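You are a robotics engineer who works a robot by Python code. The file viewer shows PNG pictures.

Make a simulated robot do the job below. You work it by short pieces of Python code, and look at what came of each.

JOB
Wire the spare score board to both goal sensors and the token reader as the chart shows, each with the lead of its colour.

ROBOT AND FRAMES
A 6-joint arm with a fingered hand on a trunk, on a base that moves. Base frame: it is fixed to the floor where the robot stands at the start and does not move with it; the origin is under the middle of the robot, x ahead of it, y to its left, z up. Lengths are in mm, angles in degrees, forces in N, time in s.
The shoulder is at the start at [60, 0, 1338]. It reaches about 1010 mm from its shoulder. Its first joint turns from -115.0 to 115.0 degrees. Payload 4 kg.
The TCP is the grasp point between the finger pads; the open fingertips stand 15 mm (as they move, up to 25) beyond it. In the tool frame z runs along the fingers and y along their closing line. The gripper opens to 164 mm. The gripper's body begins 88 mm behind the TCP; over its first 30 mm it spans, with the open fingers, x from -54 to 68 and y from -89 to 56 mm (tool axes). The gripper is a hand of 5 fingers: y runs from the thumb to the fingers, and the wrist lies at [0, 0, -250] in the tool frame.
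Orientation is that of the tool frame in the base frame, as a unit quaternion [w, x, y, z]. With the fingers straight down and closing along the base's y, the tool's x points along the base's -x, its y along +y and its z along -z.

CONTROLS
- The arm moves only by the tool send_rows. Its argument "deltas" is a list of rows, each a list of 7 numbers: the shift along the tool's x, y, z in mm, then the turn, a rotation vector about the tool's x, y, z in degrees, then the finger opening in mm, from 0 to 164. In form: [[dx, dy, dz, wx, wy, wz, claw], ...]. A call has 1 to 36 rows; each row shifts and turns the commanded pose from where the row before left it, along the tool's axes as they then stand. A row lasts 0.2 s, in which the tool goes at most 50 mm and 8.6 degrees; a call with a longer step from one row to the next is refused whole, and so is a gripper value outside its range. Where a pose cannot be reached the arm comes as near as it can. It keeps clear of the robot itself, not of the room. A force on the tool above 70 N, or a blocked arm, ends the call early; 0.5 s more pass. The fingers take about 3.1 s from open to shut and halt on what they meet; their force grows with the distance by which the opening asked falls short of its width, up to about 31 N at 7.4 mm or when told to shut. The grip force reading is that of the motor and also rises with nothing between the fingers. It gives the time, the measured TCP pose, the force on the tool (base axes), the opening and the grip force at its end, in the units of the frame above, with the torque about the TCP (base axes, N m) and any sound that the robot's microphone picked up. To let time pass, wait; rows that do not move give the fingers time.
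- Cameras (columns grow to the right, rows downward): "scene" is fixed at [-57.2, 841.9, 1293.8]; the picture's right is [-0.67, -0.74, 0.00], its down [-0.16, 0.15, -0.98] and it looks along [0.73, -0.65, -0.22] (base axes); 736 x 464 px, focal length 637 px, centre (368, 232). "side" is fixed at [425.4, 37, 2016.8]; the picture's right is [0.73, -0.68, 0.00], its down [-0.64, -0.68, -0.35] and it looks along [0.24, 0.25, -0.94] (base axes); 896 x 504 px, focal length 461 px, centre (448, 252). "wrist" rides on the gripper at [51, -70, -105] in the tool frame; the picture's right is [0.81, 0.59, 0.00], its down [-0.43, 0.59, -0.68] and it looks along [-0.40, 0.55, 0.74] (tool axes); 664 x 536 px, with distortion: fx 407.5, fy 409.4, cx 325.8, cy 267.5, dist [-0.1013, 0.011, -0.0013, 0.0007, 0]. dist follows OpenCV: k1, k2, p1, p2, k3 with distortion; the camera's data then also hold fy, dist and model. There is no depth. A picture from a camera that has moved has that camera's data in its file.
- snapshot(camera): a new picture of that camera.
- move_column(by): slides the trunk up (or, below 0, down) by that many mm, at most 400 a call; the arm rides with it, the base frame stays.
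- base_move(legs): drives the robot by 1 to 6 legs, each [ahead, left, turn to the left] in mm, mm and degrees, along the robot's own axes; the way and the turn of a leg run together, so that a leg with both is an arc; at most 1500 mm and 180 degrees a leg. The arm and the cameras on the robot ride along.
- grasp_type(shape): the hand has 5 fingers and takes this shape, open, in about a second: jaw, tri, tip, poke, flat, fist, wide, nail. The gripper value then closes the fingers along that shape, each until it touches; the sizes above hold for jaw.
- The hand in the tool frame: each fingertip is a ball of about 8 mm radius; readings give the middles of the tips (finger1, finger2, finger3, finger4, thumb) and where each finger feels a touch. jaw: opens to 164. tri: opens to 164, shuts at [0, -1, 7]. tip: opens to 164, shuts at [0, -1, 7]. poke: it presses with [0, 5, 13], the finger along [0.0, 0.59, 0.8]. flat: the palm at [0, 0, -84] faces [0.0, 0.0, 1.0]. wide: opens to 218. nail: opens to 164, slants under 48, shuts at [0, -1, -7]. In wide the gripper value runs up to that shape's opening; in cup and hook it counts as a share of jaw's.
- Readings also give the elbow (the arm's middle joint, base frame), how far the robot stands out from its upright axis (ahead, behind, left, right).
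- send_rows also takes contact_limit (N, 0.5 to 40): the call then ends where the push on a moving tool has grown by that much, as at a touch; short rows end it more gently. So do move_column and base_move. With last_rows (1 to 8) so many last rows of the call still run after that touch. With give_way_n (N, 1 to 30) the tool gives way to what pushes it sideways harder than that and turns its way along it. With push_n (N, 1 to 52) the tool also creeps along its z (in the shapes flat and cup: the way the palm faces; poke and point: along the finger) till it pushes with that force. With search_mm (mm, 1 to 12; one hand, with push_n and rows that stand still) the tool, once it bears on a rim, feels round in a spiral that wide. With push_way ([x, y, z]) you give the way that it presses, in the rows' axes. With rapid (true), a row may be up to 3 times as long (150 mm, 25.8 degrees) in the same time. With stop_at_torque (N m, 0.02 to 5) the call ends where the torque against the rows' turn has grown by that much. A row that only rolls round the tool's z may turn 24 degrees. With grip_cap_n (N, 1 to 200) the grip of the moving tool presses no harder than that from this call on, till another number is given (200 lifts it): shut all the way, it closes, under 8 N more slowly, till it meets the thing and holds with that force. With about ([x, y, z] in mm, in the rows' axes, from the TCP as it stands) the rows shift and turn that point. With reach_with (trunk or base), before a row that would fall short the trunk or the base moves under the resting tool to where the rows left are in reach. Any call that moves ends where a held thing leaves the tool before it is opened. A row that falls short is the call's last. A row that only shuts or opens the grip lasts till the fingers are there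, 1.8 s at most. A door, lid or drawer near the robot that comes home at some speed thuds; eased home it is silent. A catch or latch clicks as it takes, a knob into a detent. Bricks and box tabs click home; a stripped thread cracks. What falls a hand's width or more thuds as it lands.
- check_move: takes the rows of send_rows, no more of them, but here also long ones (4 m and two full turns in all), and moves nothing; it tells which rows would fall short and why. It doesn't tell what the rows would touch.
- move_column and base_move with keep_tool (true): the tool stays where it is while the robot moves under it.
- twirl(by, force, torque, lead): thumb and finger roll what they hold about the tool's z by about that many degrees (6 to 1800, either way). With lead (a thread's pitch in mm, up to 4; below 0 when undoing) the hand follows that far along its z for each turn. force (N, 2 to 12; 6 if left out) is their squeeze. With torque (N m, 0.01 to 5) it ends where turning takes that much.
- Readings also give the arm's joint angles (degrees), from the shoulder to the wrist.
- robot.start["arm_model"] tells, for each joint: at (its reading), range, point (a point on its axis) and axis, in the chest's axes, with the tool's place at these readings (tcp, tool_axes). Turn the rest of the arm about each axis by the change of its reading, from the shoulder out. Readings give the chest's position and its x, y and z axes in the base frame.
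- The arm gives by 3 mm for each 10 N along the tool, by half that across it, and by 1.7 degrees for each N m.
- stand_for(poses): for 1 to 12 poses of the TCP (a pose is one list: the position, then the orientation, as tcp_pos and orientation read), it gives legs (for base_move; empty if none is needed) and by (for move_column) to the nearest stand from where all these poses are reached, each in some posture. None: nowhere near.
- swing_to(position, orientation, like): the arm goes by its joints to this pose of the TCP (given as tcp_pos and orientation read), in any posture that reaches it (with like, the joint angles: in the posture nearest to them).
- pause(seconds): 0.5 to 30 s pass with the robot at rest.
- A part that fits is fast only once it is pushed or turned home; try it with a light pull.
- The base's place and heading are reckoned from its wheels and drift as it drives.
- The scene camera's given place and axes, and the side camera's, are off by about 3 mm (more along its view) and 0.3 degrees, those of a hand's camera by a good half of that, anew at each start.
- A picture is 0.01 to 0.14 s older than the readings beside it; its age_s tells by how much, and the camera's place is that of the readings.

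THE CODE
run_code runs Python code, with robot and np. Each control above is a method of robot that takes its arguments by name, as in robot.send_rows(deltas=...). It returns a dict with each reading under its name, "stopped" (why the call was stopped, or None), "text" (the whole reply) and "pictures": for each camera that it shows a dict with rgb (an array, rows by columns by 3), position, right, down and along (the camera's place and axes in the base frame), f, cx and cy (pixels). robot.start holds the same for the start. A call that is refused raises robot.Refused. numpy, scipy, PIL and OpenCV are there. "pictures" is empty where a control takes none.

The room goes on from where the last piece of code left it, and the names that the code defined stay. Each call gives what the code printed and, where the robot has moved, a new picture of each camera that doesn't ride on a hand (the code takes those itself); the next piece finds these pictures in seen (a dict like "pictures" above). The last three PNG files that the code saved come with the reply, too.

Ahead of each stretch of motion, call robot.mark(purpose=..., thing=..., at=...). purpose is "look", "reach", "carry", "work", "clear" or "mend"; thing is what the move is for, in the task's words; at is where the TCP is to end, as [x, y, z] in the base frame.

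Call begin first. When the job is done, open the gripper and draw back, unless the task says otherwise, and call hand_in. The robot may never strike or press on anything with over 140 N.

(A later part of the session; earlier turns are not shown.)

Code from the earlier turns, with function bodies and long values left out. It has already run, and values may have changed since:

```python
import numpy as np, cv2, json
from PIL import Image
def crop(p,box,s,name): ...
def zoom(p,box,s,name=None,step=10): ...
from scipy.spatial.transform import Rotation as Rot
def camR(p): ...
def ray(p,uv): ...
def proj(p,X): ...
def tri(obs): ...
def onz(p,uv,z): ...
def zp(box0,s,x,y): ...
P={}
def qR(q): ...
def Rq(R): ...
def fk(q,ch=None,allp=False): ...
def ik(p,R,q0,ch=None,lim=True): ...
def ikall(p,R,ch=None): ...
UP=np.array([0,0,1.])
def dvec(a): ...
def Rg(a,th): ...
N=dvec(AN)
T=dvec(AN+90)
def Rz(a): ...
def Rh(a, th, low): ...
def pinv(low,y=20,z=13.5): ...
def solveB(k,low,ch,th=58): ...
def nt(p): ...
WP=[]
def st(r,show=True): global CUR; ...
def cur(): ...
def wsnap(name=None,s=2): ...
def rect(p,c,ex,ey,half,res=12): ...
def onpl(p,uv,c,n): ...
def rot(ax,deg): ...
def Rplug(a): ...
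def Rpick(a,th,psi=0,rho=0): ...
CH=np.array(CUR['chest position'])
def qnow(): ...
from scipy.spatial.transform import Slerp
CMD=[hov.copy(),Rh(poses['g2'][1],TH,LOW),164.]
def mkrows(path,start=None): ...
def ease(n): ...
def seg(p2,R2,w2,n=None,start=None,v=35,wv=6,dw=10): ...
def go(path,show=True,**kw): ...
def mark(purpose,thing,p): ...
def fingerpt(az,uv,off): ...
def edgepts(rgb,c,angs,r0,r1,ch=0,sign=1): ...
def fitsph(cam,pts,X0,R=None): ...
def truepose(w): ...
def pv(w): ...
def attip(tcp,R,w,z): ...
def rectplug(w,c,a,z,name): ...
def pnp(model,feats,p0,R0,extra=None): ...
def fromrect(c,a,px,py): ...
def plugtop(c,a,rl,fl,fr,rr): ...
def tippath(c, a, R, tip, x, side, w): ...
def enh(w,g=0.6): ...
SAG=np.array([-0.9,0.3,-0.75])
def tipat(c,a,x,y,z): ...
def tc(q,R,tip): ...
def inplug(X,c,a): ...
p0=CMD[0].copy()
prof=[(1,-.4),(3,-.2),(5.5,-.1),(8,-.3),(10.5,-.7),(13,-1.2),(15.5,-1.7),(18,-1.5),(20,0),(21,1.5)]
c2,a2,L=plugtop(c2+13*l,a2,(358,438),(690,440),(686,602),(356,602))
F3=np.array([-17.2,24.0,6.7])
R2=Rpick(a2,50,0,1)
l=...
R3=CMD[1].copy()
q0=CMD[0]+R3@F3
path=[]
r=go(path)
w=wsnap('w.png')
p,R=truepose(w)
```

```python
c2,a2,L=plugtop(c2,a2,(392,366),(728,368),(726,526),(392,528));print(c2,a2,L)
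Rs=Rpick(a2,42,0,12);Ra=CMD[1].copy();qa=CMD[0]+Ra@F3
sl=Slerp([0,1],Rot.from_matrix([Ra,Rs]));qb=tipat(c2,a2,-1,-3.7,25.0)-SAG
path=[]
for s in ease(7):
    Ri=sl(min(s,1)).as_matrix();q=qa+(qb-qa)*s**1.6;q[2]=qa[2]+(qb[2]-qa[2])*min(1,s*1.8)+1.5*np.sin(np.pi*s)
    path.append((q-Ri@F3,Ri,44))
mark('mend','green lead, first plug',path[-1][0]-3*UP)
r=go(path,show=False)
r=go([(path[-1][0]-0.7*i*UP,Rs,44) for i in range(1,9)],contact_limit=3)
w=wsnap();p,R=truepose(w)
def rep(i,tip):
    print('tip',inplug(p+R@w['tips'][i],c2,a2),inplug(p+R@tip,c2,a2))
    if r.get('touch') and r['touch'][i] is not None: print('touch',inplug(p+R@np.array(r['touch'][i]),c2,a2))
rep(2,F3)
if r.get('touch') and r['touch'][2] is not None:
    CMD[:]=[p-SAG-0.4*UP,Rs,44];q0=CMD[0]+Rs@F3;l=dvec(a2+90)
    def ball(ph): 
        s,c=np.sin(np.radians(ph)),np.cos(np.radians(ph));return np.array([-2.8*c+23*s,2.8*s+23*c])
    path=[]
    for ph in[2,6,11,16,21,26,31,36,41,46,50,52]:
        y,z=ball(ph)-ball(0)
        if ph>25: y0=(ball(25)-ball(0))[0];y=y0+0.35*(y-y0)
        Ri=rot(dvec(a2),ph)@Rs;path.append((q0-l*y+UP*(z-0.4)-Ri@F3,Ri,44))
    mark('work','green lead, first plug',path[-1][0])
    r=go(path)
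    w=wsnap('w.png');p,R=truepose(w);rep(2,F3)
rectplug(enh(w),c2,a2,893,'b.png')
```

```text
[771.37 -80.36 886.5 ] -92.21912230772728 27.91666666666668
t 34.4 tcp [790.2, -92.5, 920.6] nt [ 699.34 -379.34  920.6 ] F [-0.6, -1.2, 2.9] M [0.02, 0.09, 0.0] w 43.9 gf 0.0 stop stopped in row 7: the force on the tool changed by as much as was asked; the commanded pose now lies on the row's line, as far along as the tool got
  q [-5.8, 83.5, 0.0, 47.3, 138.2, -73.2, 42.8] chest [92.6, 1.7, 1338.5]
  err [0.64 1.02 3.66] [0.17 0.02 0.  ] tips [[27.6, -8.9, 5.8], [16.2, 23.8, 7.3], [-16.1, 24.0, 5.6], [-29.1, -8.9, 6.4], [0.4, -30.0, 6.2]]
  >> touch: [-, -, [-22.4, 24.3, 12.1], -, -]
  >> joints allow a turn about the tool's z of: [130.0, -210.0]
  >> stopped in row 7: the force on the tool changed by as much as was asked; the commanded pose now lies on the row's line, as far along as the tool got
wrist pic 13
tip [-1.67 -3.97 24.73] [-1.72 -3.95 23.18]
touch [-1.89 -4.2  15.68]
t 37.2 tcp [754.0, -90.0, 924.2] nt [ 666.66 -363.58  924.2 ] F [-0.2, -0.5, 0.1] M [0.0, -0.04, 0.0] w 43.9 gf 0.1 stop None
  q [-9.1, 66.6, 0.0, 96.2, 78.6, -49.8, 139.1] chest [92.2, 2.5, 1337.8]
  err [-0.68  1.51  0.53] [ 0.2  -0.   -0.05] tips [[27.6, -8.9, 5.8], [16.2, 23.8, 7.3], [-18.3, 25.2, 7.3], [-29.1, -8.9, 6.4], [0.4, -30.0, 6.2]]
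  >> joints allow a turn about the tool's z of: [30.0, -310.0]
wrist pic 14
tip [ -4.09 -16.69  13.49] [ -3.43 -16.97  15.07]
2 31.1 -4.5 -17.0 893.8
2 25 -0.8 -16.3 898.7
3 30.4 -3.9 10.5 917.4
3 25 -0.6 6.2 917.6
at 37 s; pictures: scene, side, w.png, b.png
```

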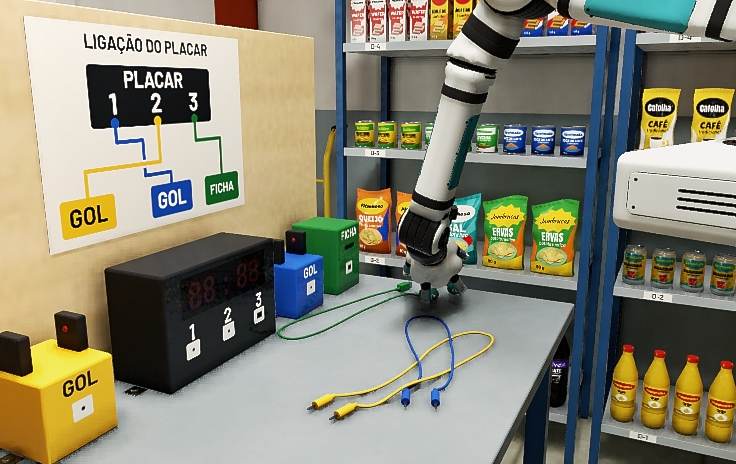

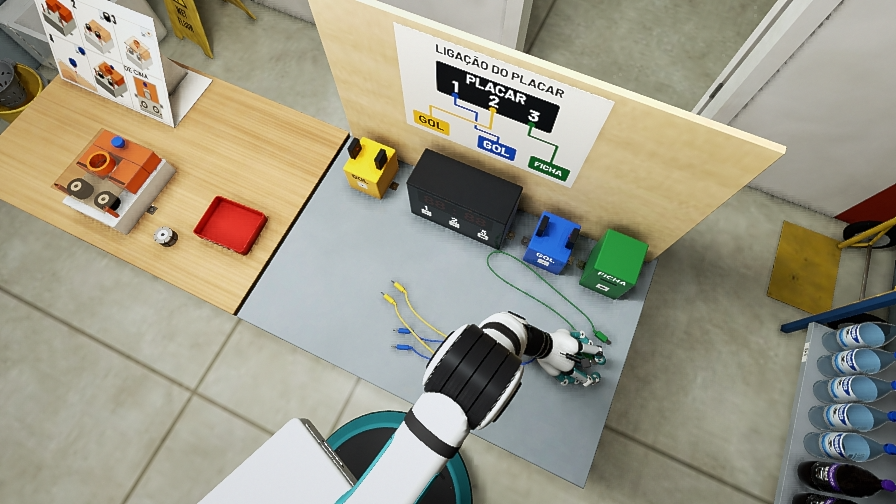

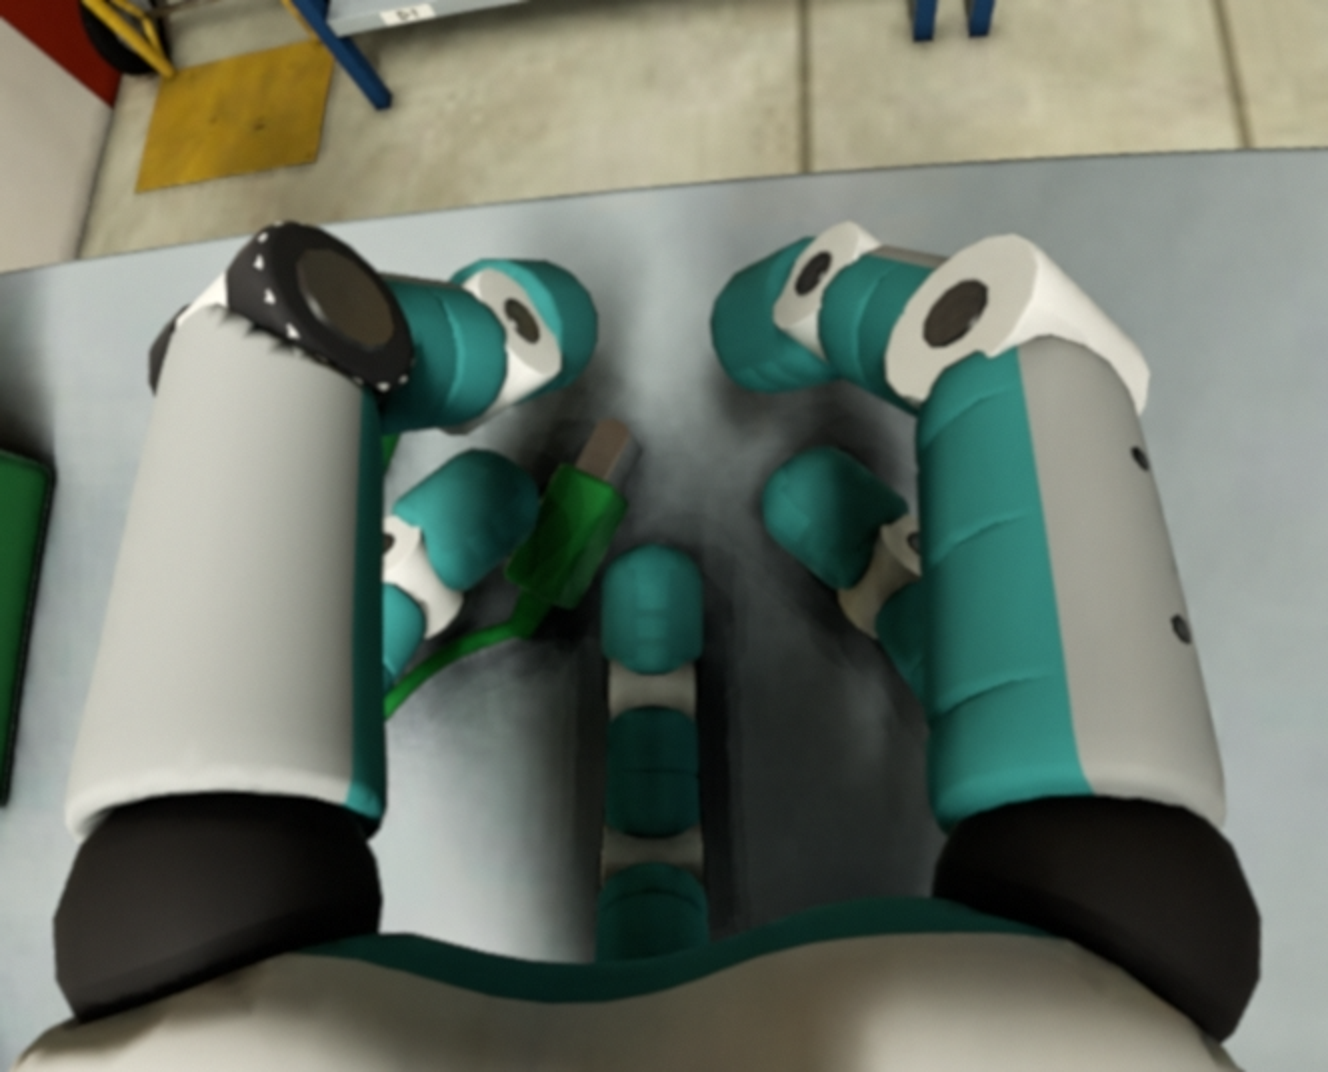

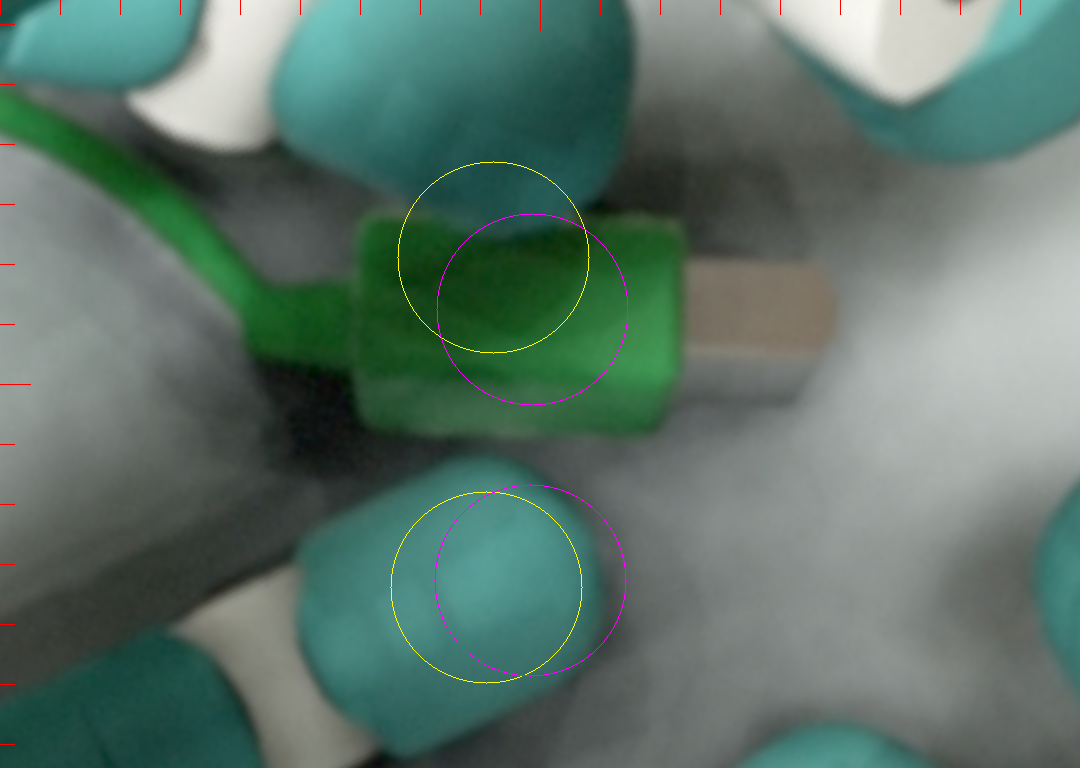

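```python
c2,a2,L=plugtop(c2,a2,(358,214),(686,217),(684,374),(356,372));c2=c2-0.6*l;print(c2,a2,L)
def tipv(i,w): return dvec([-18,54,126,198,-90][i])*(8+w/2)+6.7*UP
WR=23;F3r=tipv(2,WR)
Rs=Rpick(a2,48,0,3);Ra=CMD[1].copy();qa=CMD[0]+Ra@F3
sl=Slerp([0,1],Rot.from_matrix([Ra,Rs]));qb=tipat(c2,a2,-1,-3.5,25.5)-SAG
path=[]
for j,s in enumerate(ease(10)):
    Ri=sl(min(s,1)).as_matrix();q=qa+(qb-qa)*s**1.4;q[2]=qa[2]+(qb[2]-qa[2])*min(1,s*2)+2.5*np.sin(np.pi*s)
    wi=44+(WR-44)*min(1,max(0,(j-1)/6));path.append((q-Ri@tipv(2,wi),Ri,wi))
mark('mend','green lead, first plug',path[-1][0]-3*UP)
r=go(path,show=False)
r=go([(path[-1][0]-0.7*i*UP,Rs,WR) for i in range(1,9)],contact_limit=3)
w=wsnap('w.png');p,R=truepose(w);rep(2,F3r);rep(3,tipv(3,WR))
rectplug(enh(w),c2,a2,894,'b.png')
```

```text
[778.31 -79.04 886.5 ] -92.65581948787529 27.33412727505468
t 41.8 tcp [788.4, -84.1, 918.4] nt [ 700.79 -370.87  918.4 ] F [1.0, -1.9, 2.7] M [-0.01, -0.01, 0.01] w 22.6 gf 0.0 stop stopped in row 8: the force on the tool changed by as much as was asked; the commanded pose now lies on the row's line, as far along as the tool got
  q [-8.6, 80.9, 0.0, 55.9, 129.2, -68.4, 58.5] chest [92.1, 1.6, 1337.3]
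  err [0.62 0.22 2.17] [ 0.01 -0.    0.15] tips [[18.7, -6.2, 6.9], [11.5, 16.1, 6.0], [-9.2, 15.4, 6.3], [-19.2, -6.2, 6.6], [-0.3, -20.0, 7.0]]
  >> touch: [-, -, [-16.7, 17.6, 11.8], -, -]
  >> joints allow a turn about the tool's z of: [110.0, -230.0]
  >> stopped in row 8: the force on the tool changed by as much as was asked; the commanded pose now lies on the row's line, as far along as the tool got
wrist pic 15
tip [-0.28 -4.57 23.07] [-1.5  -4.33 21.1 ]
touch [-1.44 -4.85 13.59]
tip [-2.   18.9  19.52] [-1.55 18.56 19.89]
2 17.9 -0.7 -3.4 902.0
2 25 -4.5 -7.7 898.0
3 20.2 -1.9 18.9 899.5
3 25 -4.5 21.6 896.4
at 42 s; pictures: scene, side, w.png, b.png
```

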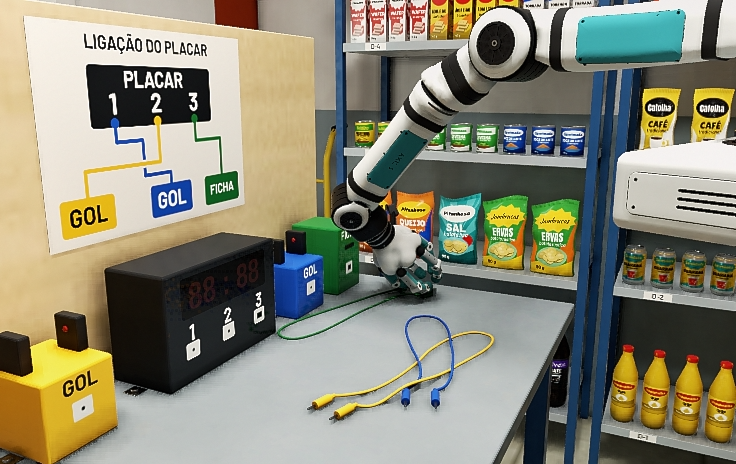

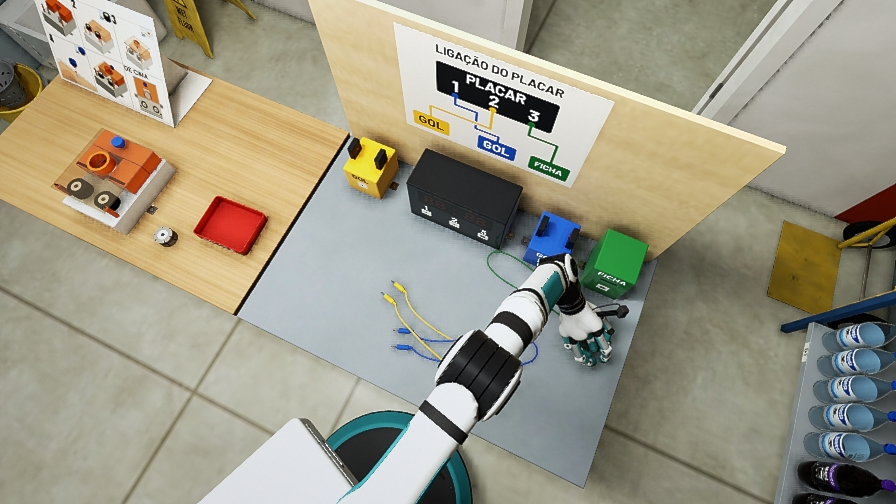

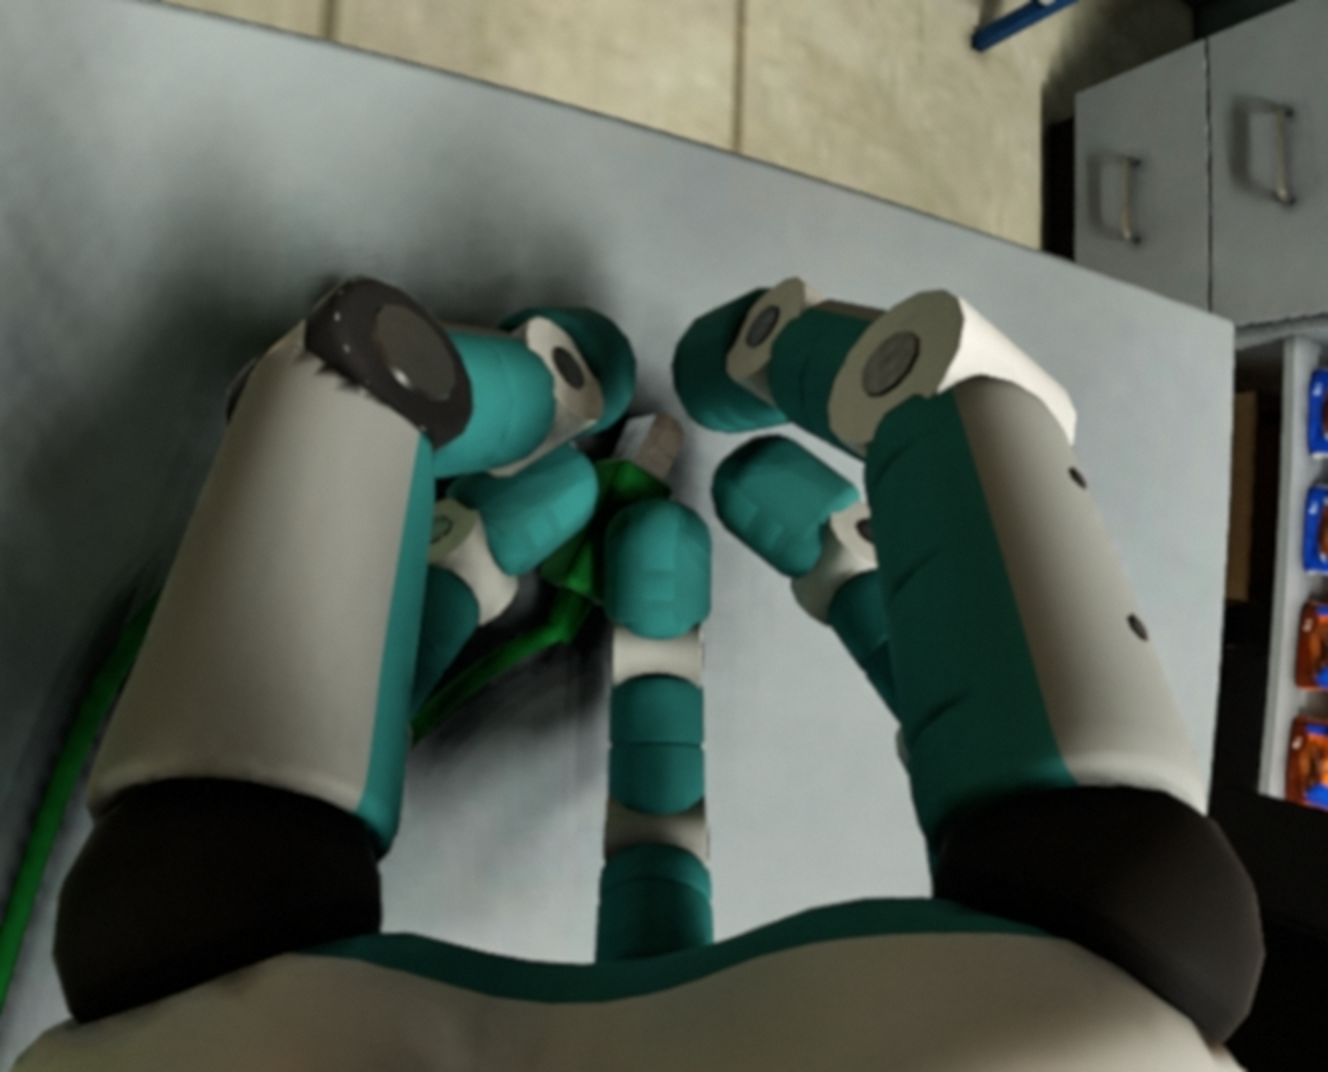

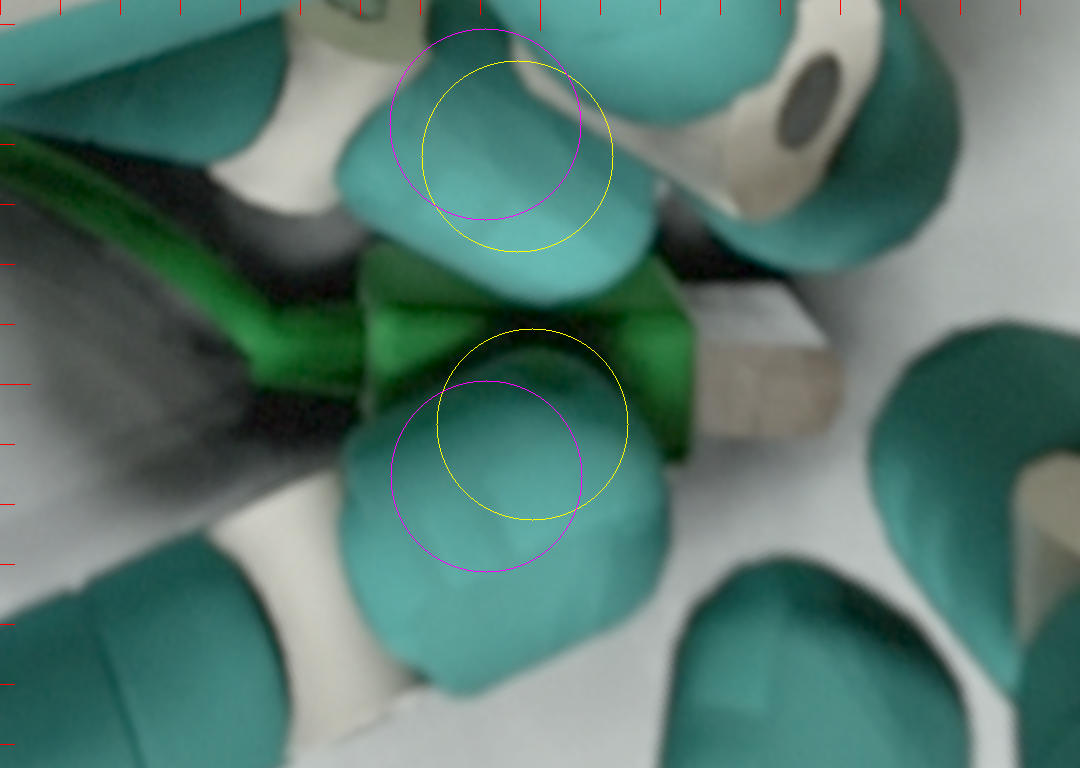

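```python
CMD[:]=[p-SAG-0.4*UP,Rs,WR];p0=CMD[0].copy();l=dvec(a2+90)
prof=[(1.5,0),(4,.2),(7,.4),(10,.5),(13,.6),(16,.8),(19,1),(22,1),(25,1),(28,1),(30.5,1),(32,1)]
mark('work','green lead, first plug',p0-32*l+UP)
r=go([(p0-l*y+UP*z,Rs,WR) for y,z in prof])
w=wsnap('w.png');p,R=truepose(w);rep(2,F3r);rep(3,tipv(3,WR))
rectplug(enh(w),c2-15*l,a2,893,'b.png')
```

```text
t 44.5 tcp [756.0, -84.1, 918.9] nt [ 670.7  -358.84  918.9 ] F [0.2, 0.4, 0.1] M [0.0, -0.03, -0.04] w 22.8 gf 0.1 stop None
  q [-9.1, 76.0, 0.0, 66.7, 127.4, -65.0, 63.8] chest [92.2, 1.7, 1337.3]
  err [ 0.98 -1.79  0.88] [ 0.07 -0.2   0.33] tips [[18.7, -6.2, 6.9], [11.5, 16.1, 6.0], [-10.8, 16.7, 6.8], [-19.2, -6.2, 6.6], [-0.3, -20.0, 7.0]]
  >> touch: [-, -, -, [-18.3, 0.9, 9.1], -]
  >> joints allow a turn about the tool's z of: [110.0, -230.0]
wrist pic 16
tip [  0.69 -37.21  22.65] [  0.39 -36.13  22.41]
tip [ -0.12 -12.89  20.87] [  0.33 -13.24  21.24]
touch [  0.85 -20.05  18.56]
2 19.9 0.2 -21.4 902.2
2 25 -2.6 -24.5 899.3
3 20.2 -0.0 2.1 900.8
3 25 -2.7 4.8 897.8
at 45 s; pictures: scene, side, w.png, b.png
```

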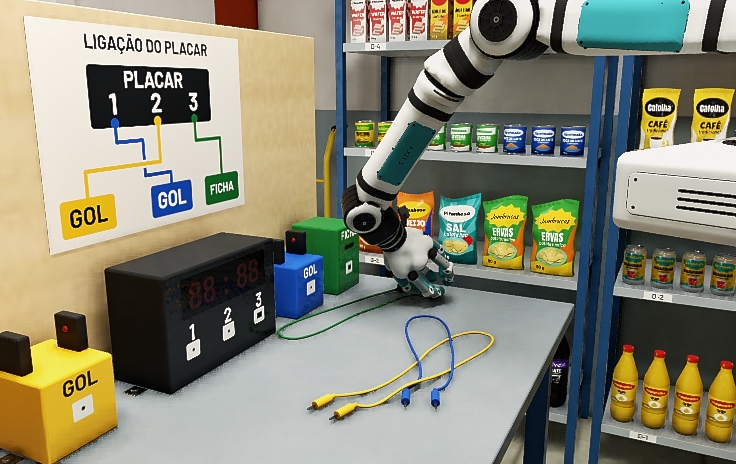

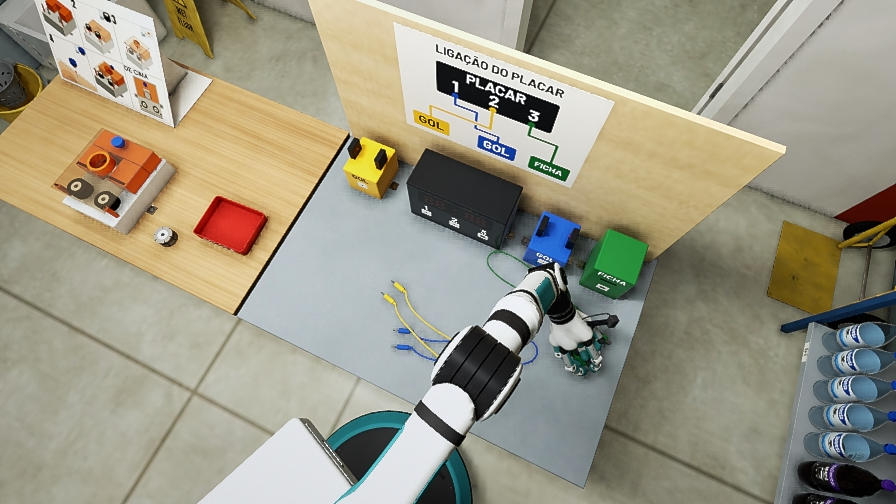

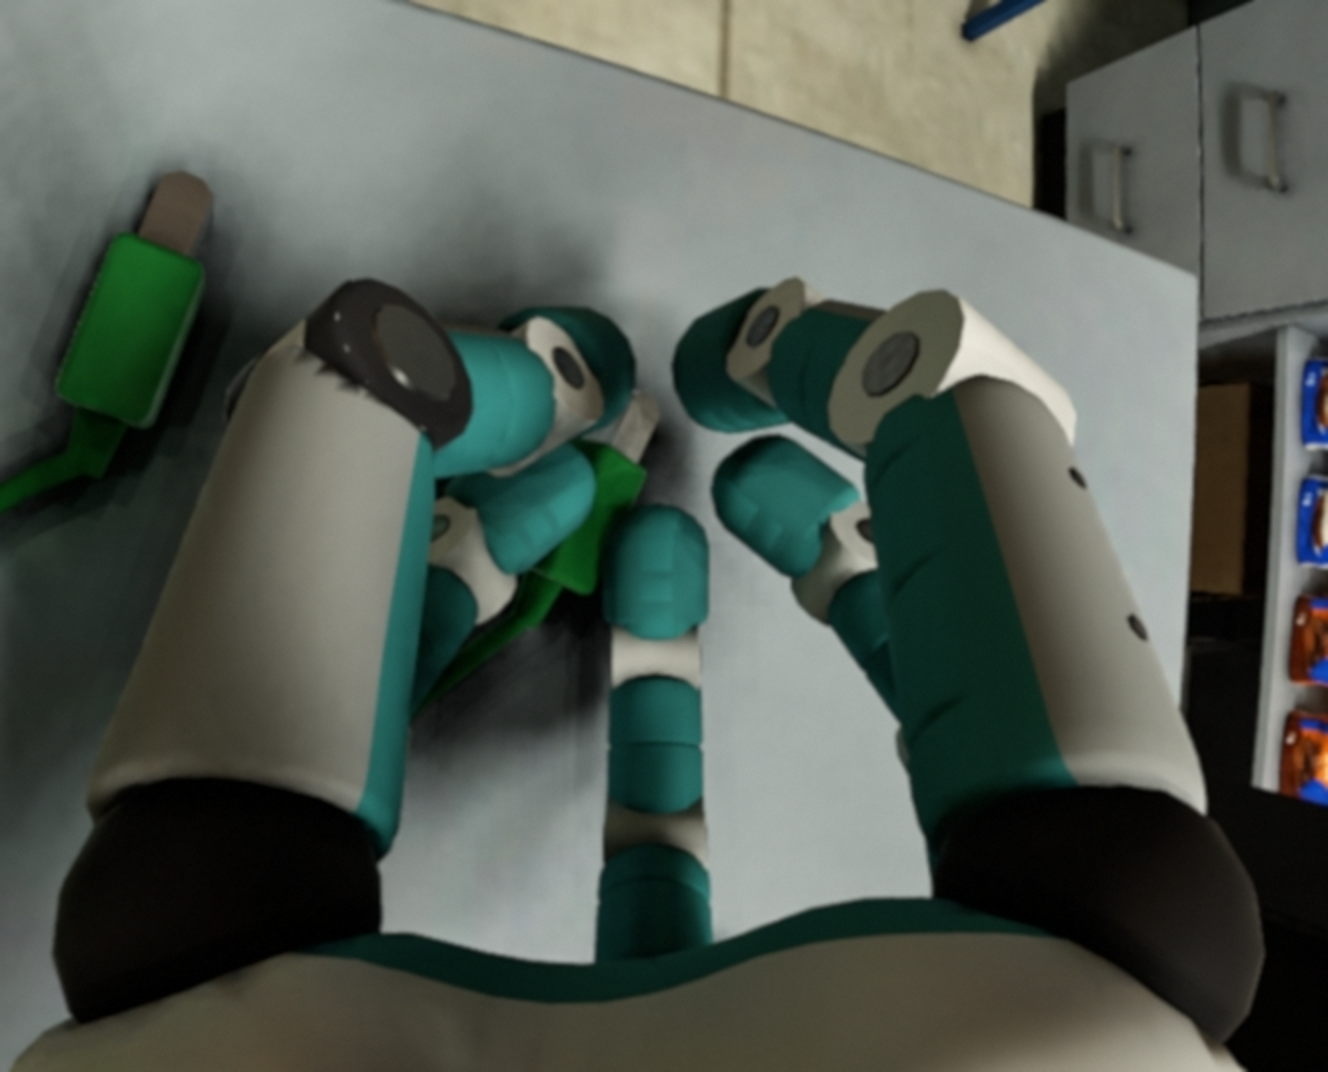

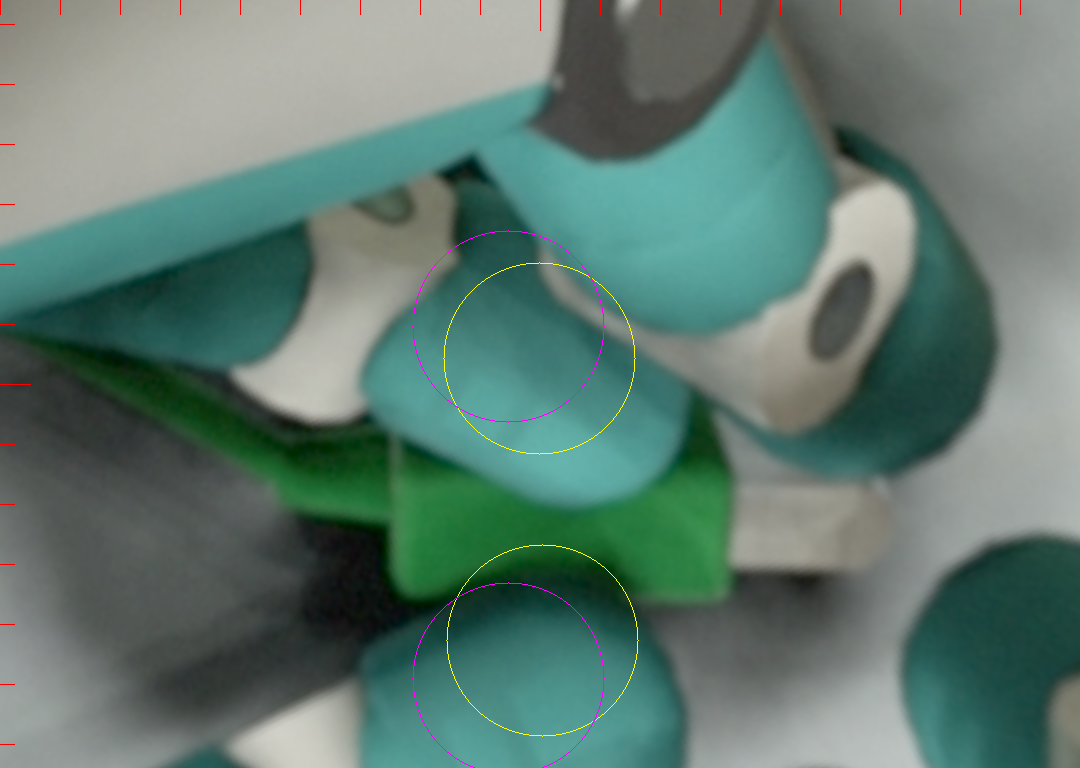

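```python
p0=CMD[0].copy()
prof=[(.5,.6),(2,1.3),(4,1.9),(6.5,2.4),(9,2.6),(11.5,2.4),(14,1.8),(16.5,1.1),(19,.6),(21,.5)]
mark('work','green lead, first plug',p0-21*l)
r=go([(p0-l*y+UP*z,Rs,WR) for y,z in prof])
w=wsnap('w.png');p,R=truepose(w);rep(2,F3r);rep(3,tipv(3,WR))
rectplug(enh(w),c2-40*l,a2,893,'b.png')
```

```text
t 47.0 tcp [734.3, -82.1, 919.8] nt [ 651.3  -348.92  919.8 ] F [-0.3, -0.6, 0.3] M [-0.03, 0.02, 0.02] w 22.9 gf 0.1 stop None
  q [-9.5, 73.1, 0.0, 73.0, 126.4, -63.2, 67.0] chest [92.2, 1.7, 1337.3]
  err [ 0.26 -0.76  1.28] [-0.08 -0.06  0.18] tips [[18.7, -6.2, 6.9], [11.5, 16.1, 6.0], [-11.3, 15.5, 7.3], [-17.6, -7.2, 6.9], [-0.3, -20.0, 7.0]]
  >> touch: [-, -, [-13.2, 12.6, 16.0], [-18.3, -1.2, 12.3], -]
  >> joints allow a turn about the tool's z of: [100.0, -240.0]
wrist pic 17
tip [  0.42 -57.32  23.62] [ -0.19 -57.52  23.86]
touch [  6.27 -54.31  16.96]
tip [  0.75 -33.76  23.41] [ -0.24 -34.63  22.65]
touch [  3.09 -39.53  18.22]
2 19.2 -0.0 -17.3 904.0
2 25 -3.2 -20.9 900.7
3 19.0 0.0 5.1 903.0
3 25 -3.2 8.4 899.2
at 47 s; pictures: scene, side, w.png, b.png
```

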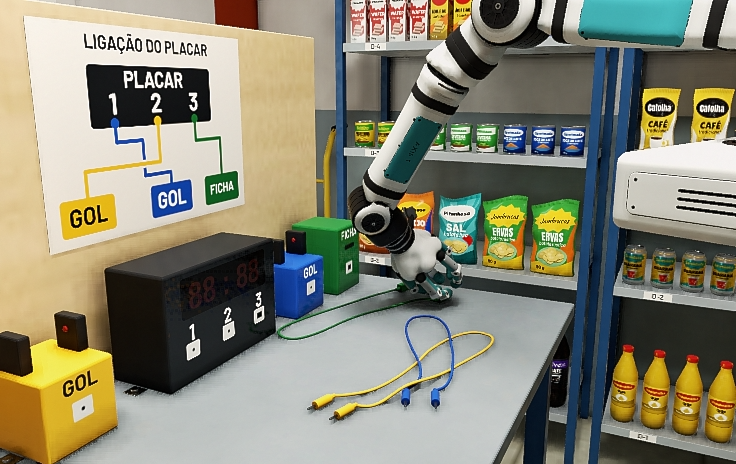

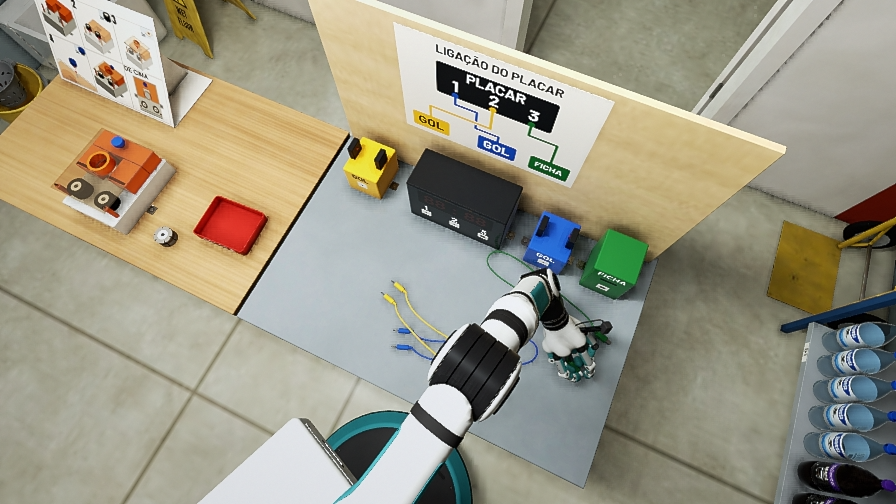

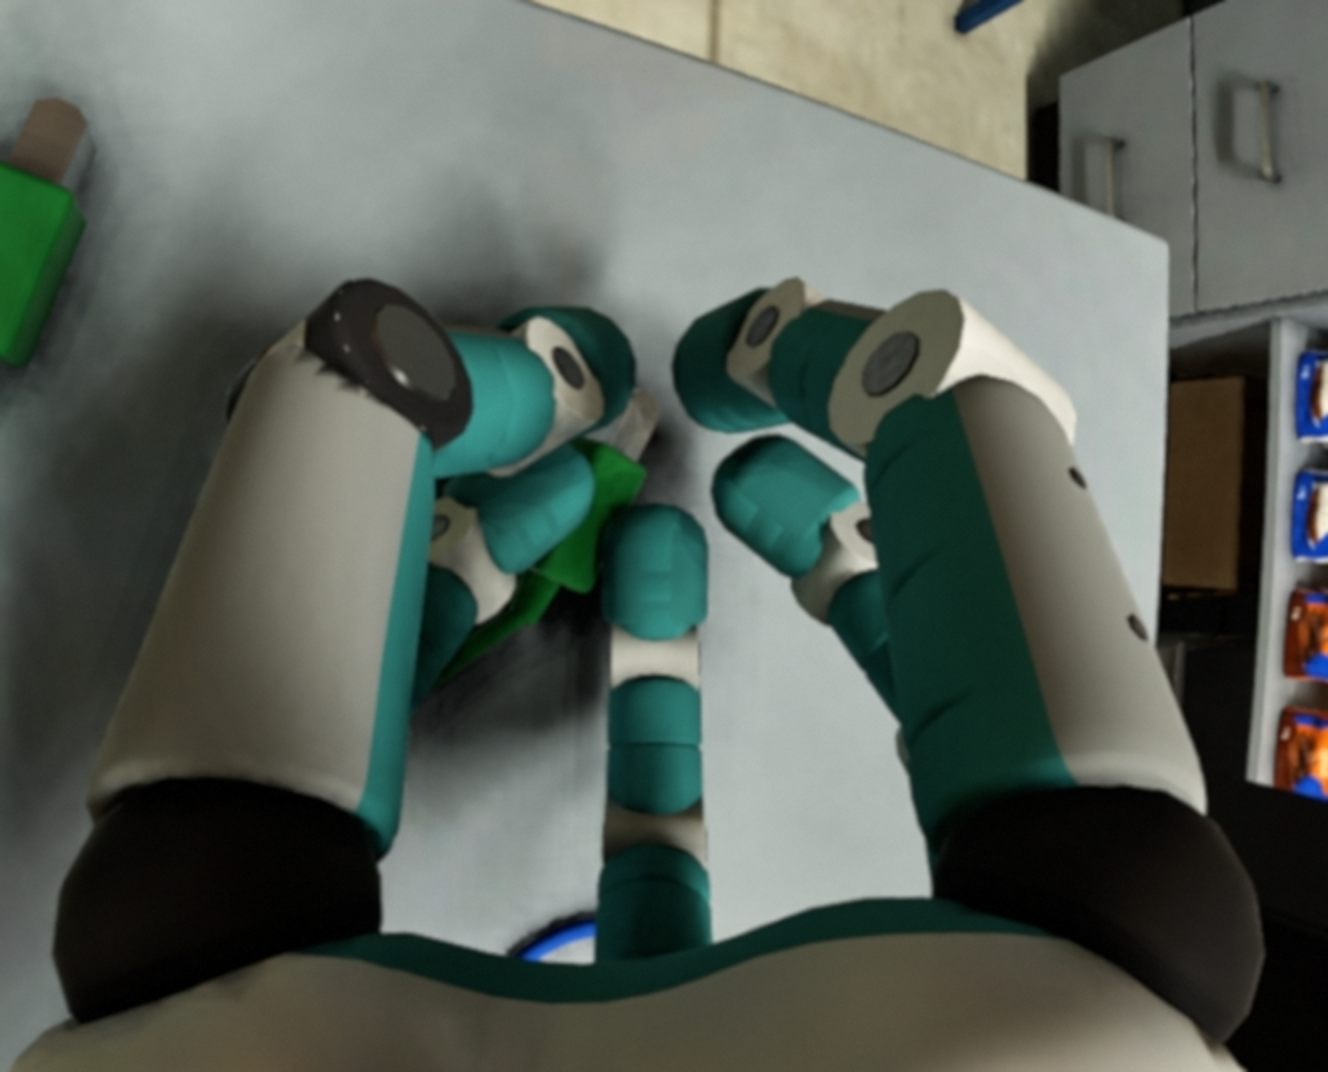

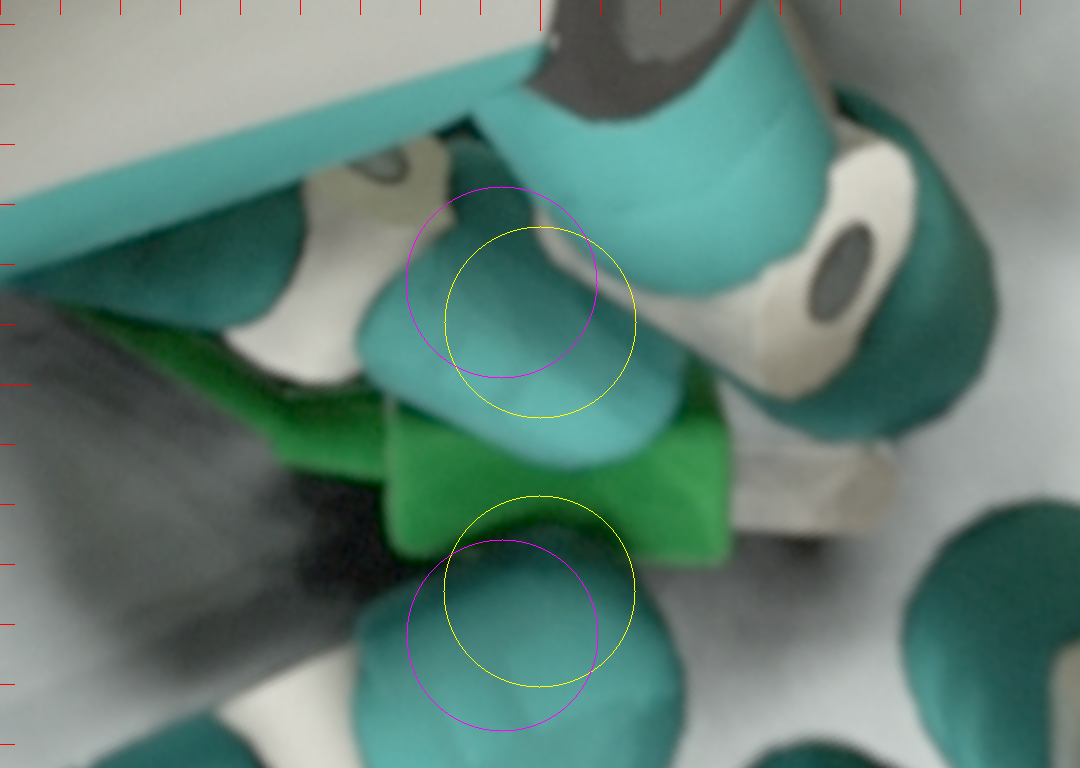

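```python
a=zoom(enh(WP[16]),(225,180,345,335),6.5);b=zoom(enh(WP[17]),(225,180,345,335),6.5)
Image.fromarray(np.hstack([np.array(a),np.array(b)])).save('a.png')
zoom(enh(seen['scene']),(395,265,470,315),16,'b.png')
```

```text
at 47 s; pictures: a.png, b.png
```

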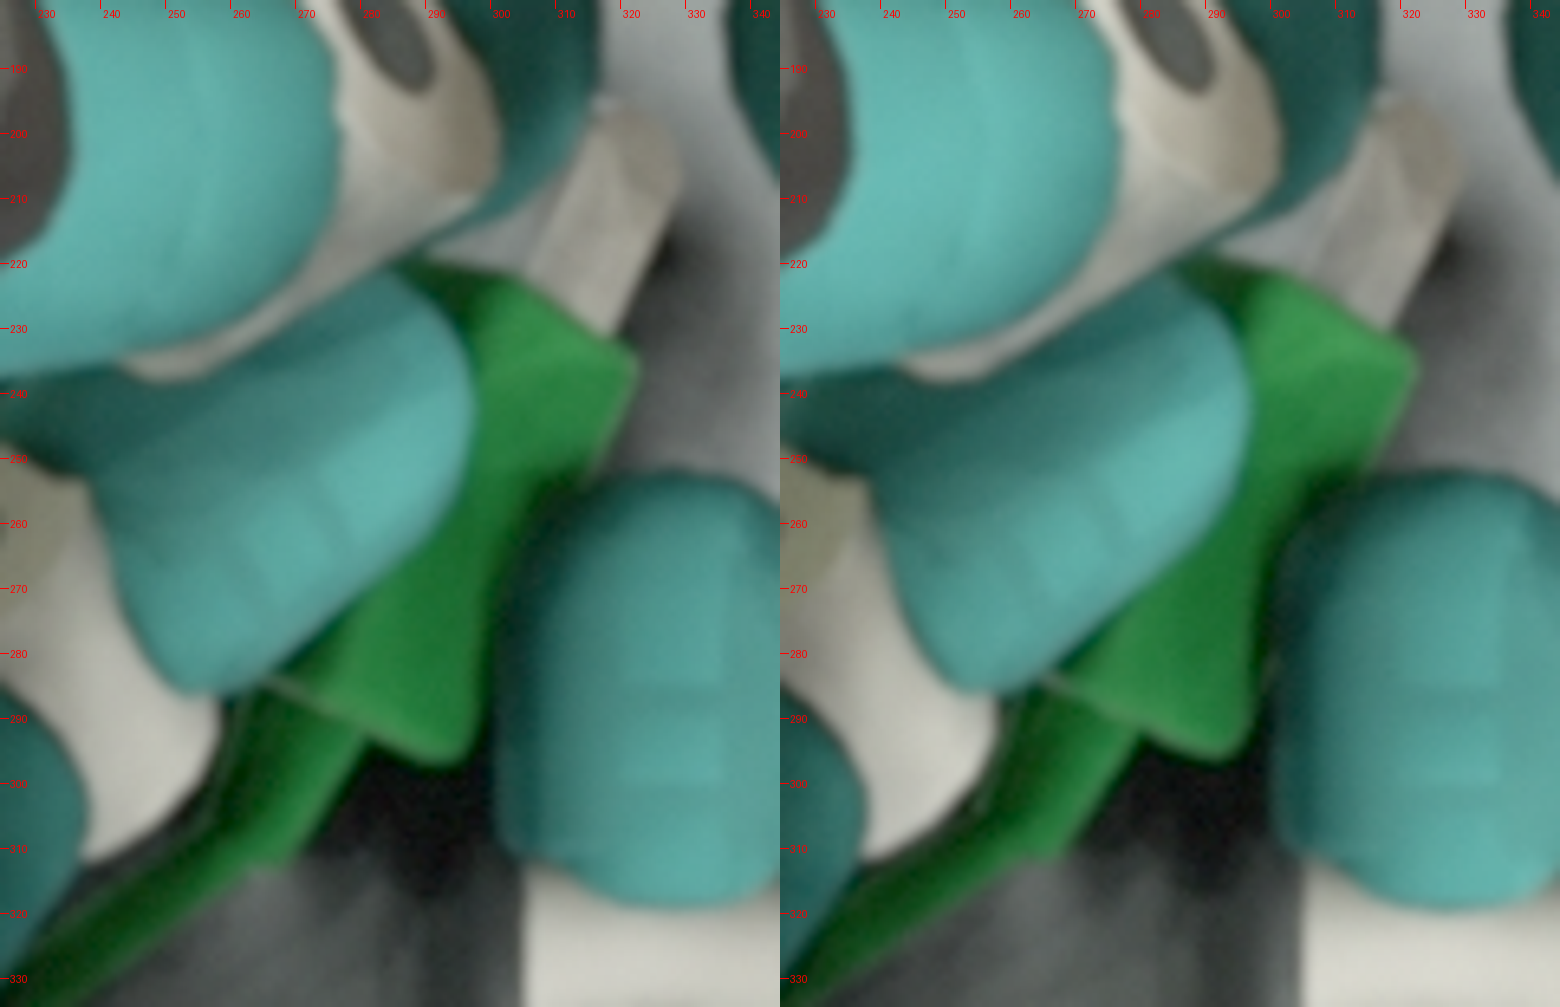

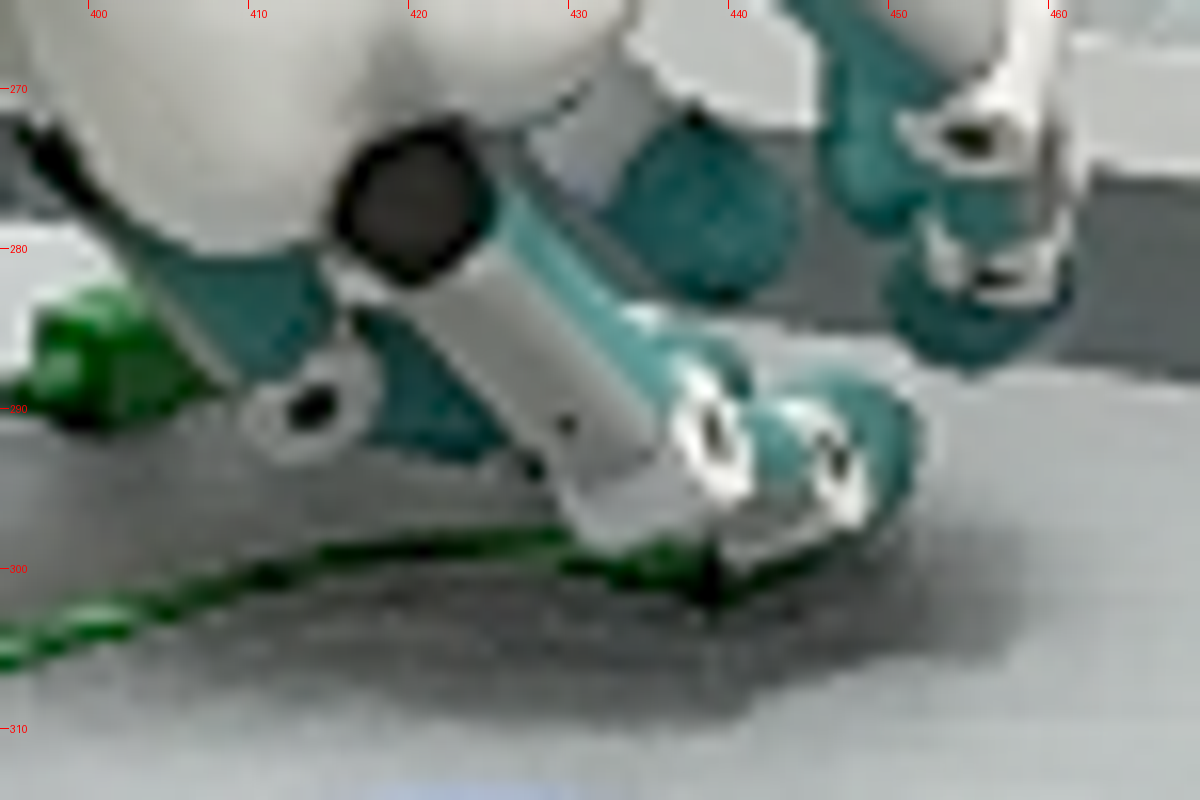

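```python
c2=c2-43.3*l+1.5*dvec(a2)
def mid(w): return (tipv(2,w)+tipv(3,w))/2
Ra=CMD[1].copy();qa=CMD[0]+Ra@mid(WR)
Rs=Rpick(a2,50,-8,-13);qb=tipat(c2,a2,-9.5,-1,19.5)-SAG
sl=Slerp([0,1],Rot.from_matrix([Ra,Rs]));path=[]
for j,s in enumerate(ease(6)):
    Ri=sl(min(s,1)).as_matrix();wi=WR+(45-WR)*min(1,(j+1)/4);q=qa+(qb-qa)*s**1.5;path.append((q-Ri@mid(wi),Ri,wi))
mark('mend','green lead, first plug',path[-1][0])
r=go(path+[path[-1]])
w=wsnap('w.png');p,R=truepose(w);rep(2,tipv(2,45));rep(3,tipv(3,45))
rectplug(enh(w),c2,a2,894,'b.png')
for nm,(a,b,c_,d_) in {'W5':((408,347),(587,408),(871,374),(722,374)),'W15':((413,347),(568,367),(891,364),(763,324))}.items():
    print(nm,'thumb',fingerpt(-90,np.array(a)/2,10),fingerpt(-90,np.array(b)/2,9),'f1',fingerpt(-18,np.array(c_)/2,-10),fingerpt(-18,np.array(d_)/2,-9))
Rrel=Rplug(a2).T@Rs;Rins=np.c_[N,-UP,T]@Rrel
for k in('s3','sg'):
    pp=P[k]-15*N-Rins@np.array([-8,3,10.])
    print(k,'body',nt(pp+Rins@[0,0,-88]),'wrist',nt(pp+Rins@[0,0,-250]),'cam',nt(pp+Rins@[51,-70,-105]),'thumb knuckle',nt(pp+Rins@[0,-56,-40]))
    for q,ok in ikall(pp,Rins,CH):print('   ',q,ok)
```

```text
t 48.5 tcp [731.1, -80.6, 924.4] nt [ 648.88 -346.34  924.4 ] F [-0.5, -0.4, -0.2] M [-0.04, -0.03, -0.01] w 44.0 gf 0.1 stop None
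  q [-11.8, 68.3, 0.0, 88.4, 103.6, -55.1, 95.3] chest [92.8, 2.4, 1338.5]
  err [ 0.03 -0.86  1.2 ] [-0.07  0.03  0.06] tips [[28.5, -8.5, 6.3], [18.0, 24.0, 7.3], [-18.6, 24.9, 7.3], [-29.1, -9.2, 6.4], [0.3, -30.1, 6.3]]
  >> joints allow a turn about the tool's z of: [70.0, -260.0]
wrist pic 18
tip [ -6.11 -19.73  16.11] [ -6.11 -19.93  17.02]
tip [-11.41  14.45  24.88] [-11.11  14.69  24.86]
2 31.1 -6.4 -20.2 896.6
2 25 -3.7 -17.2 901.1
3 30.5 -11.1 14.7 904.9
3 25 -7.8 11.2 907.6
W5 thumb [ 52.74 -37.56] [ 26.76 -15.67] f1 [ 49.39 -37.99] [28.56 -9.68]
W15 thumb [ 52.28 -36.93] [ 31.16 -11.36] f1 [ 51.65 -39.19] [37.15 -8.67]
s3 body [773.89  54.68 953.85] wrist [651.   152.26 994.1 ] cam [798.56 130.   915.01] thumb knuckle [813.9  50.9 892. ]
    [-43.8   81.54  75.33  67.92 -65.4    0.97] True
    [ -43.79   81.55   75.33 -112.09   65.4  -179.02] False
sg body [ 773.92 -267.57  950.98] wrist [ 651.03 -169.99  991.24] cam [ 798.6  -192.25  912.15] thumb knuckle [ 813.94 -271.36  889.14]
    [ -8.91  79.89  81.12  29.27 -58.71  13.58] True
    [  -8.91   79.9    81.11 -150.73   58.71 -166.41] True
at 49 s; pictures: scene, side, w.png, b.png
```

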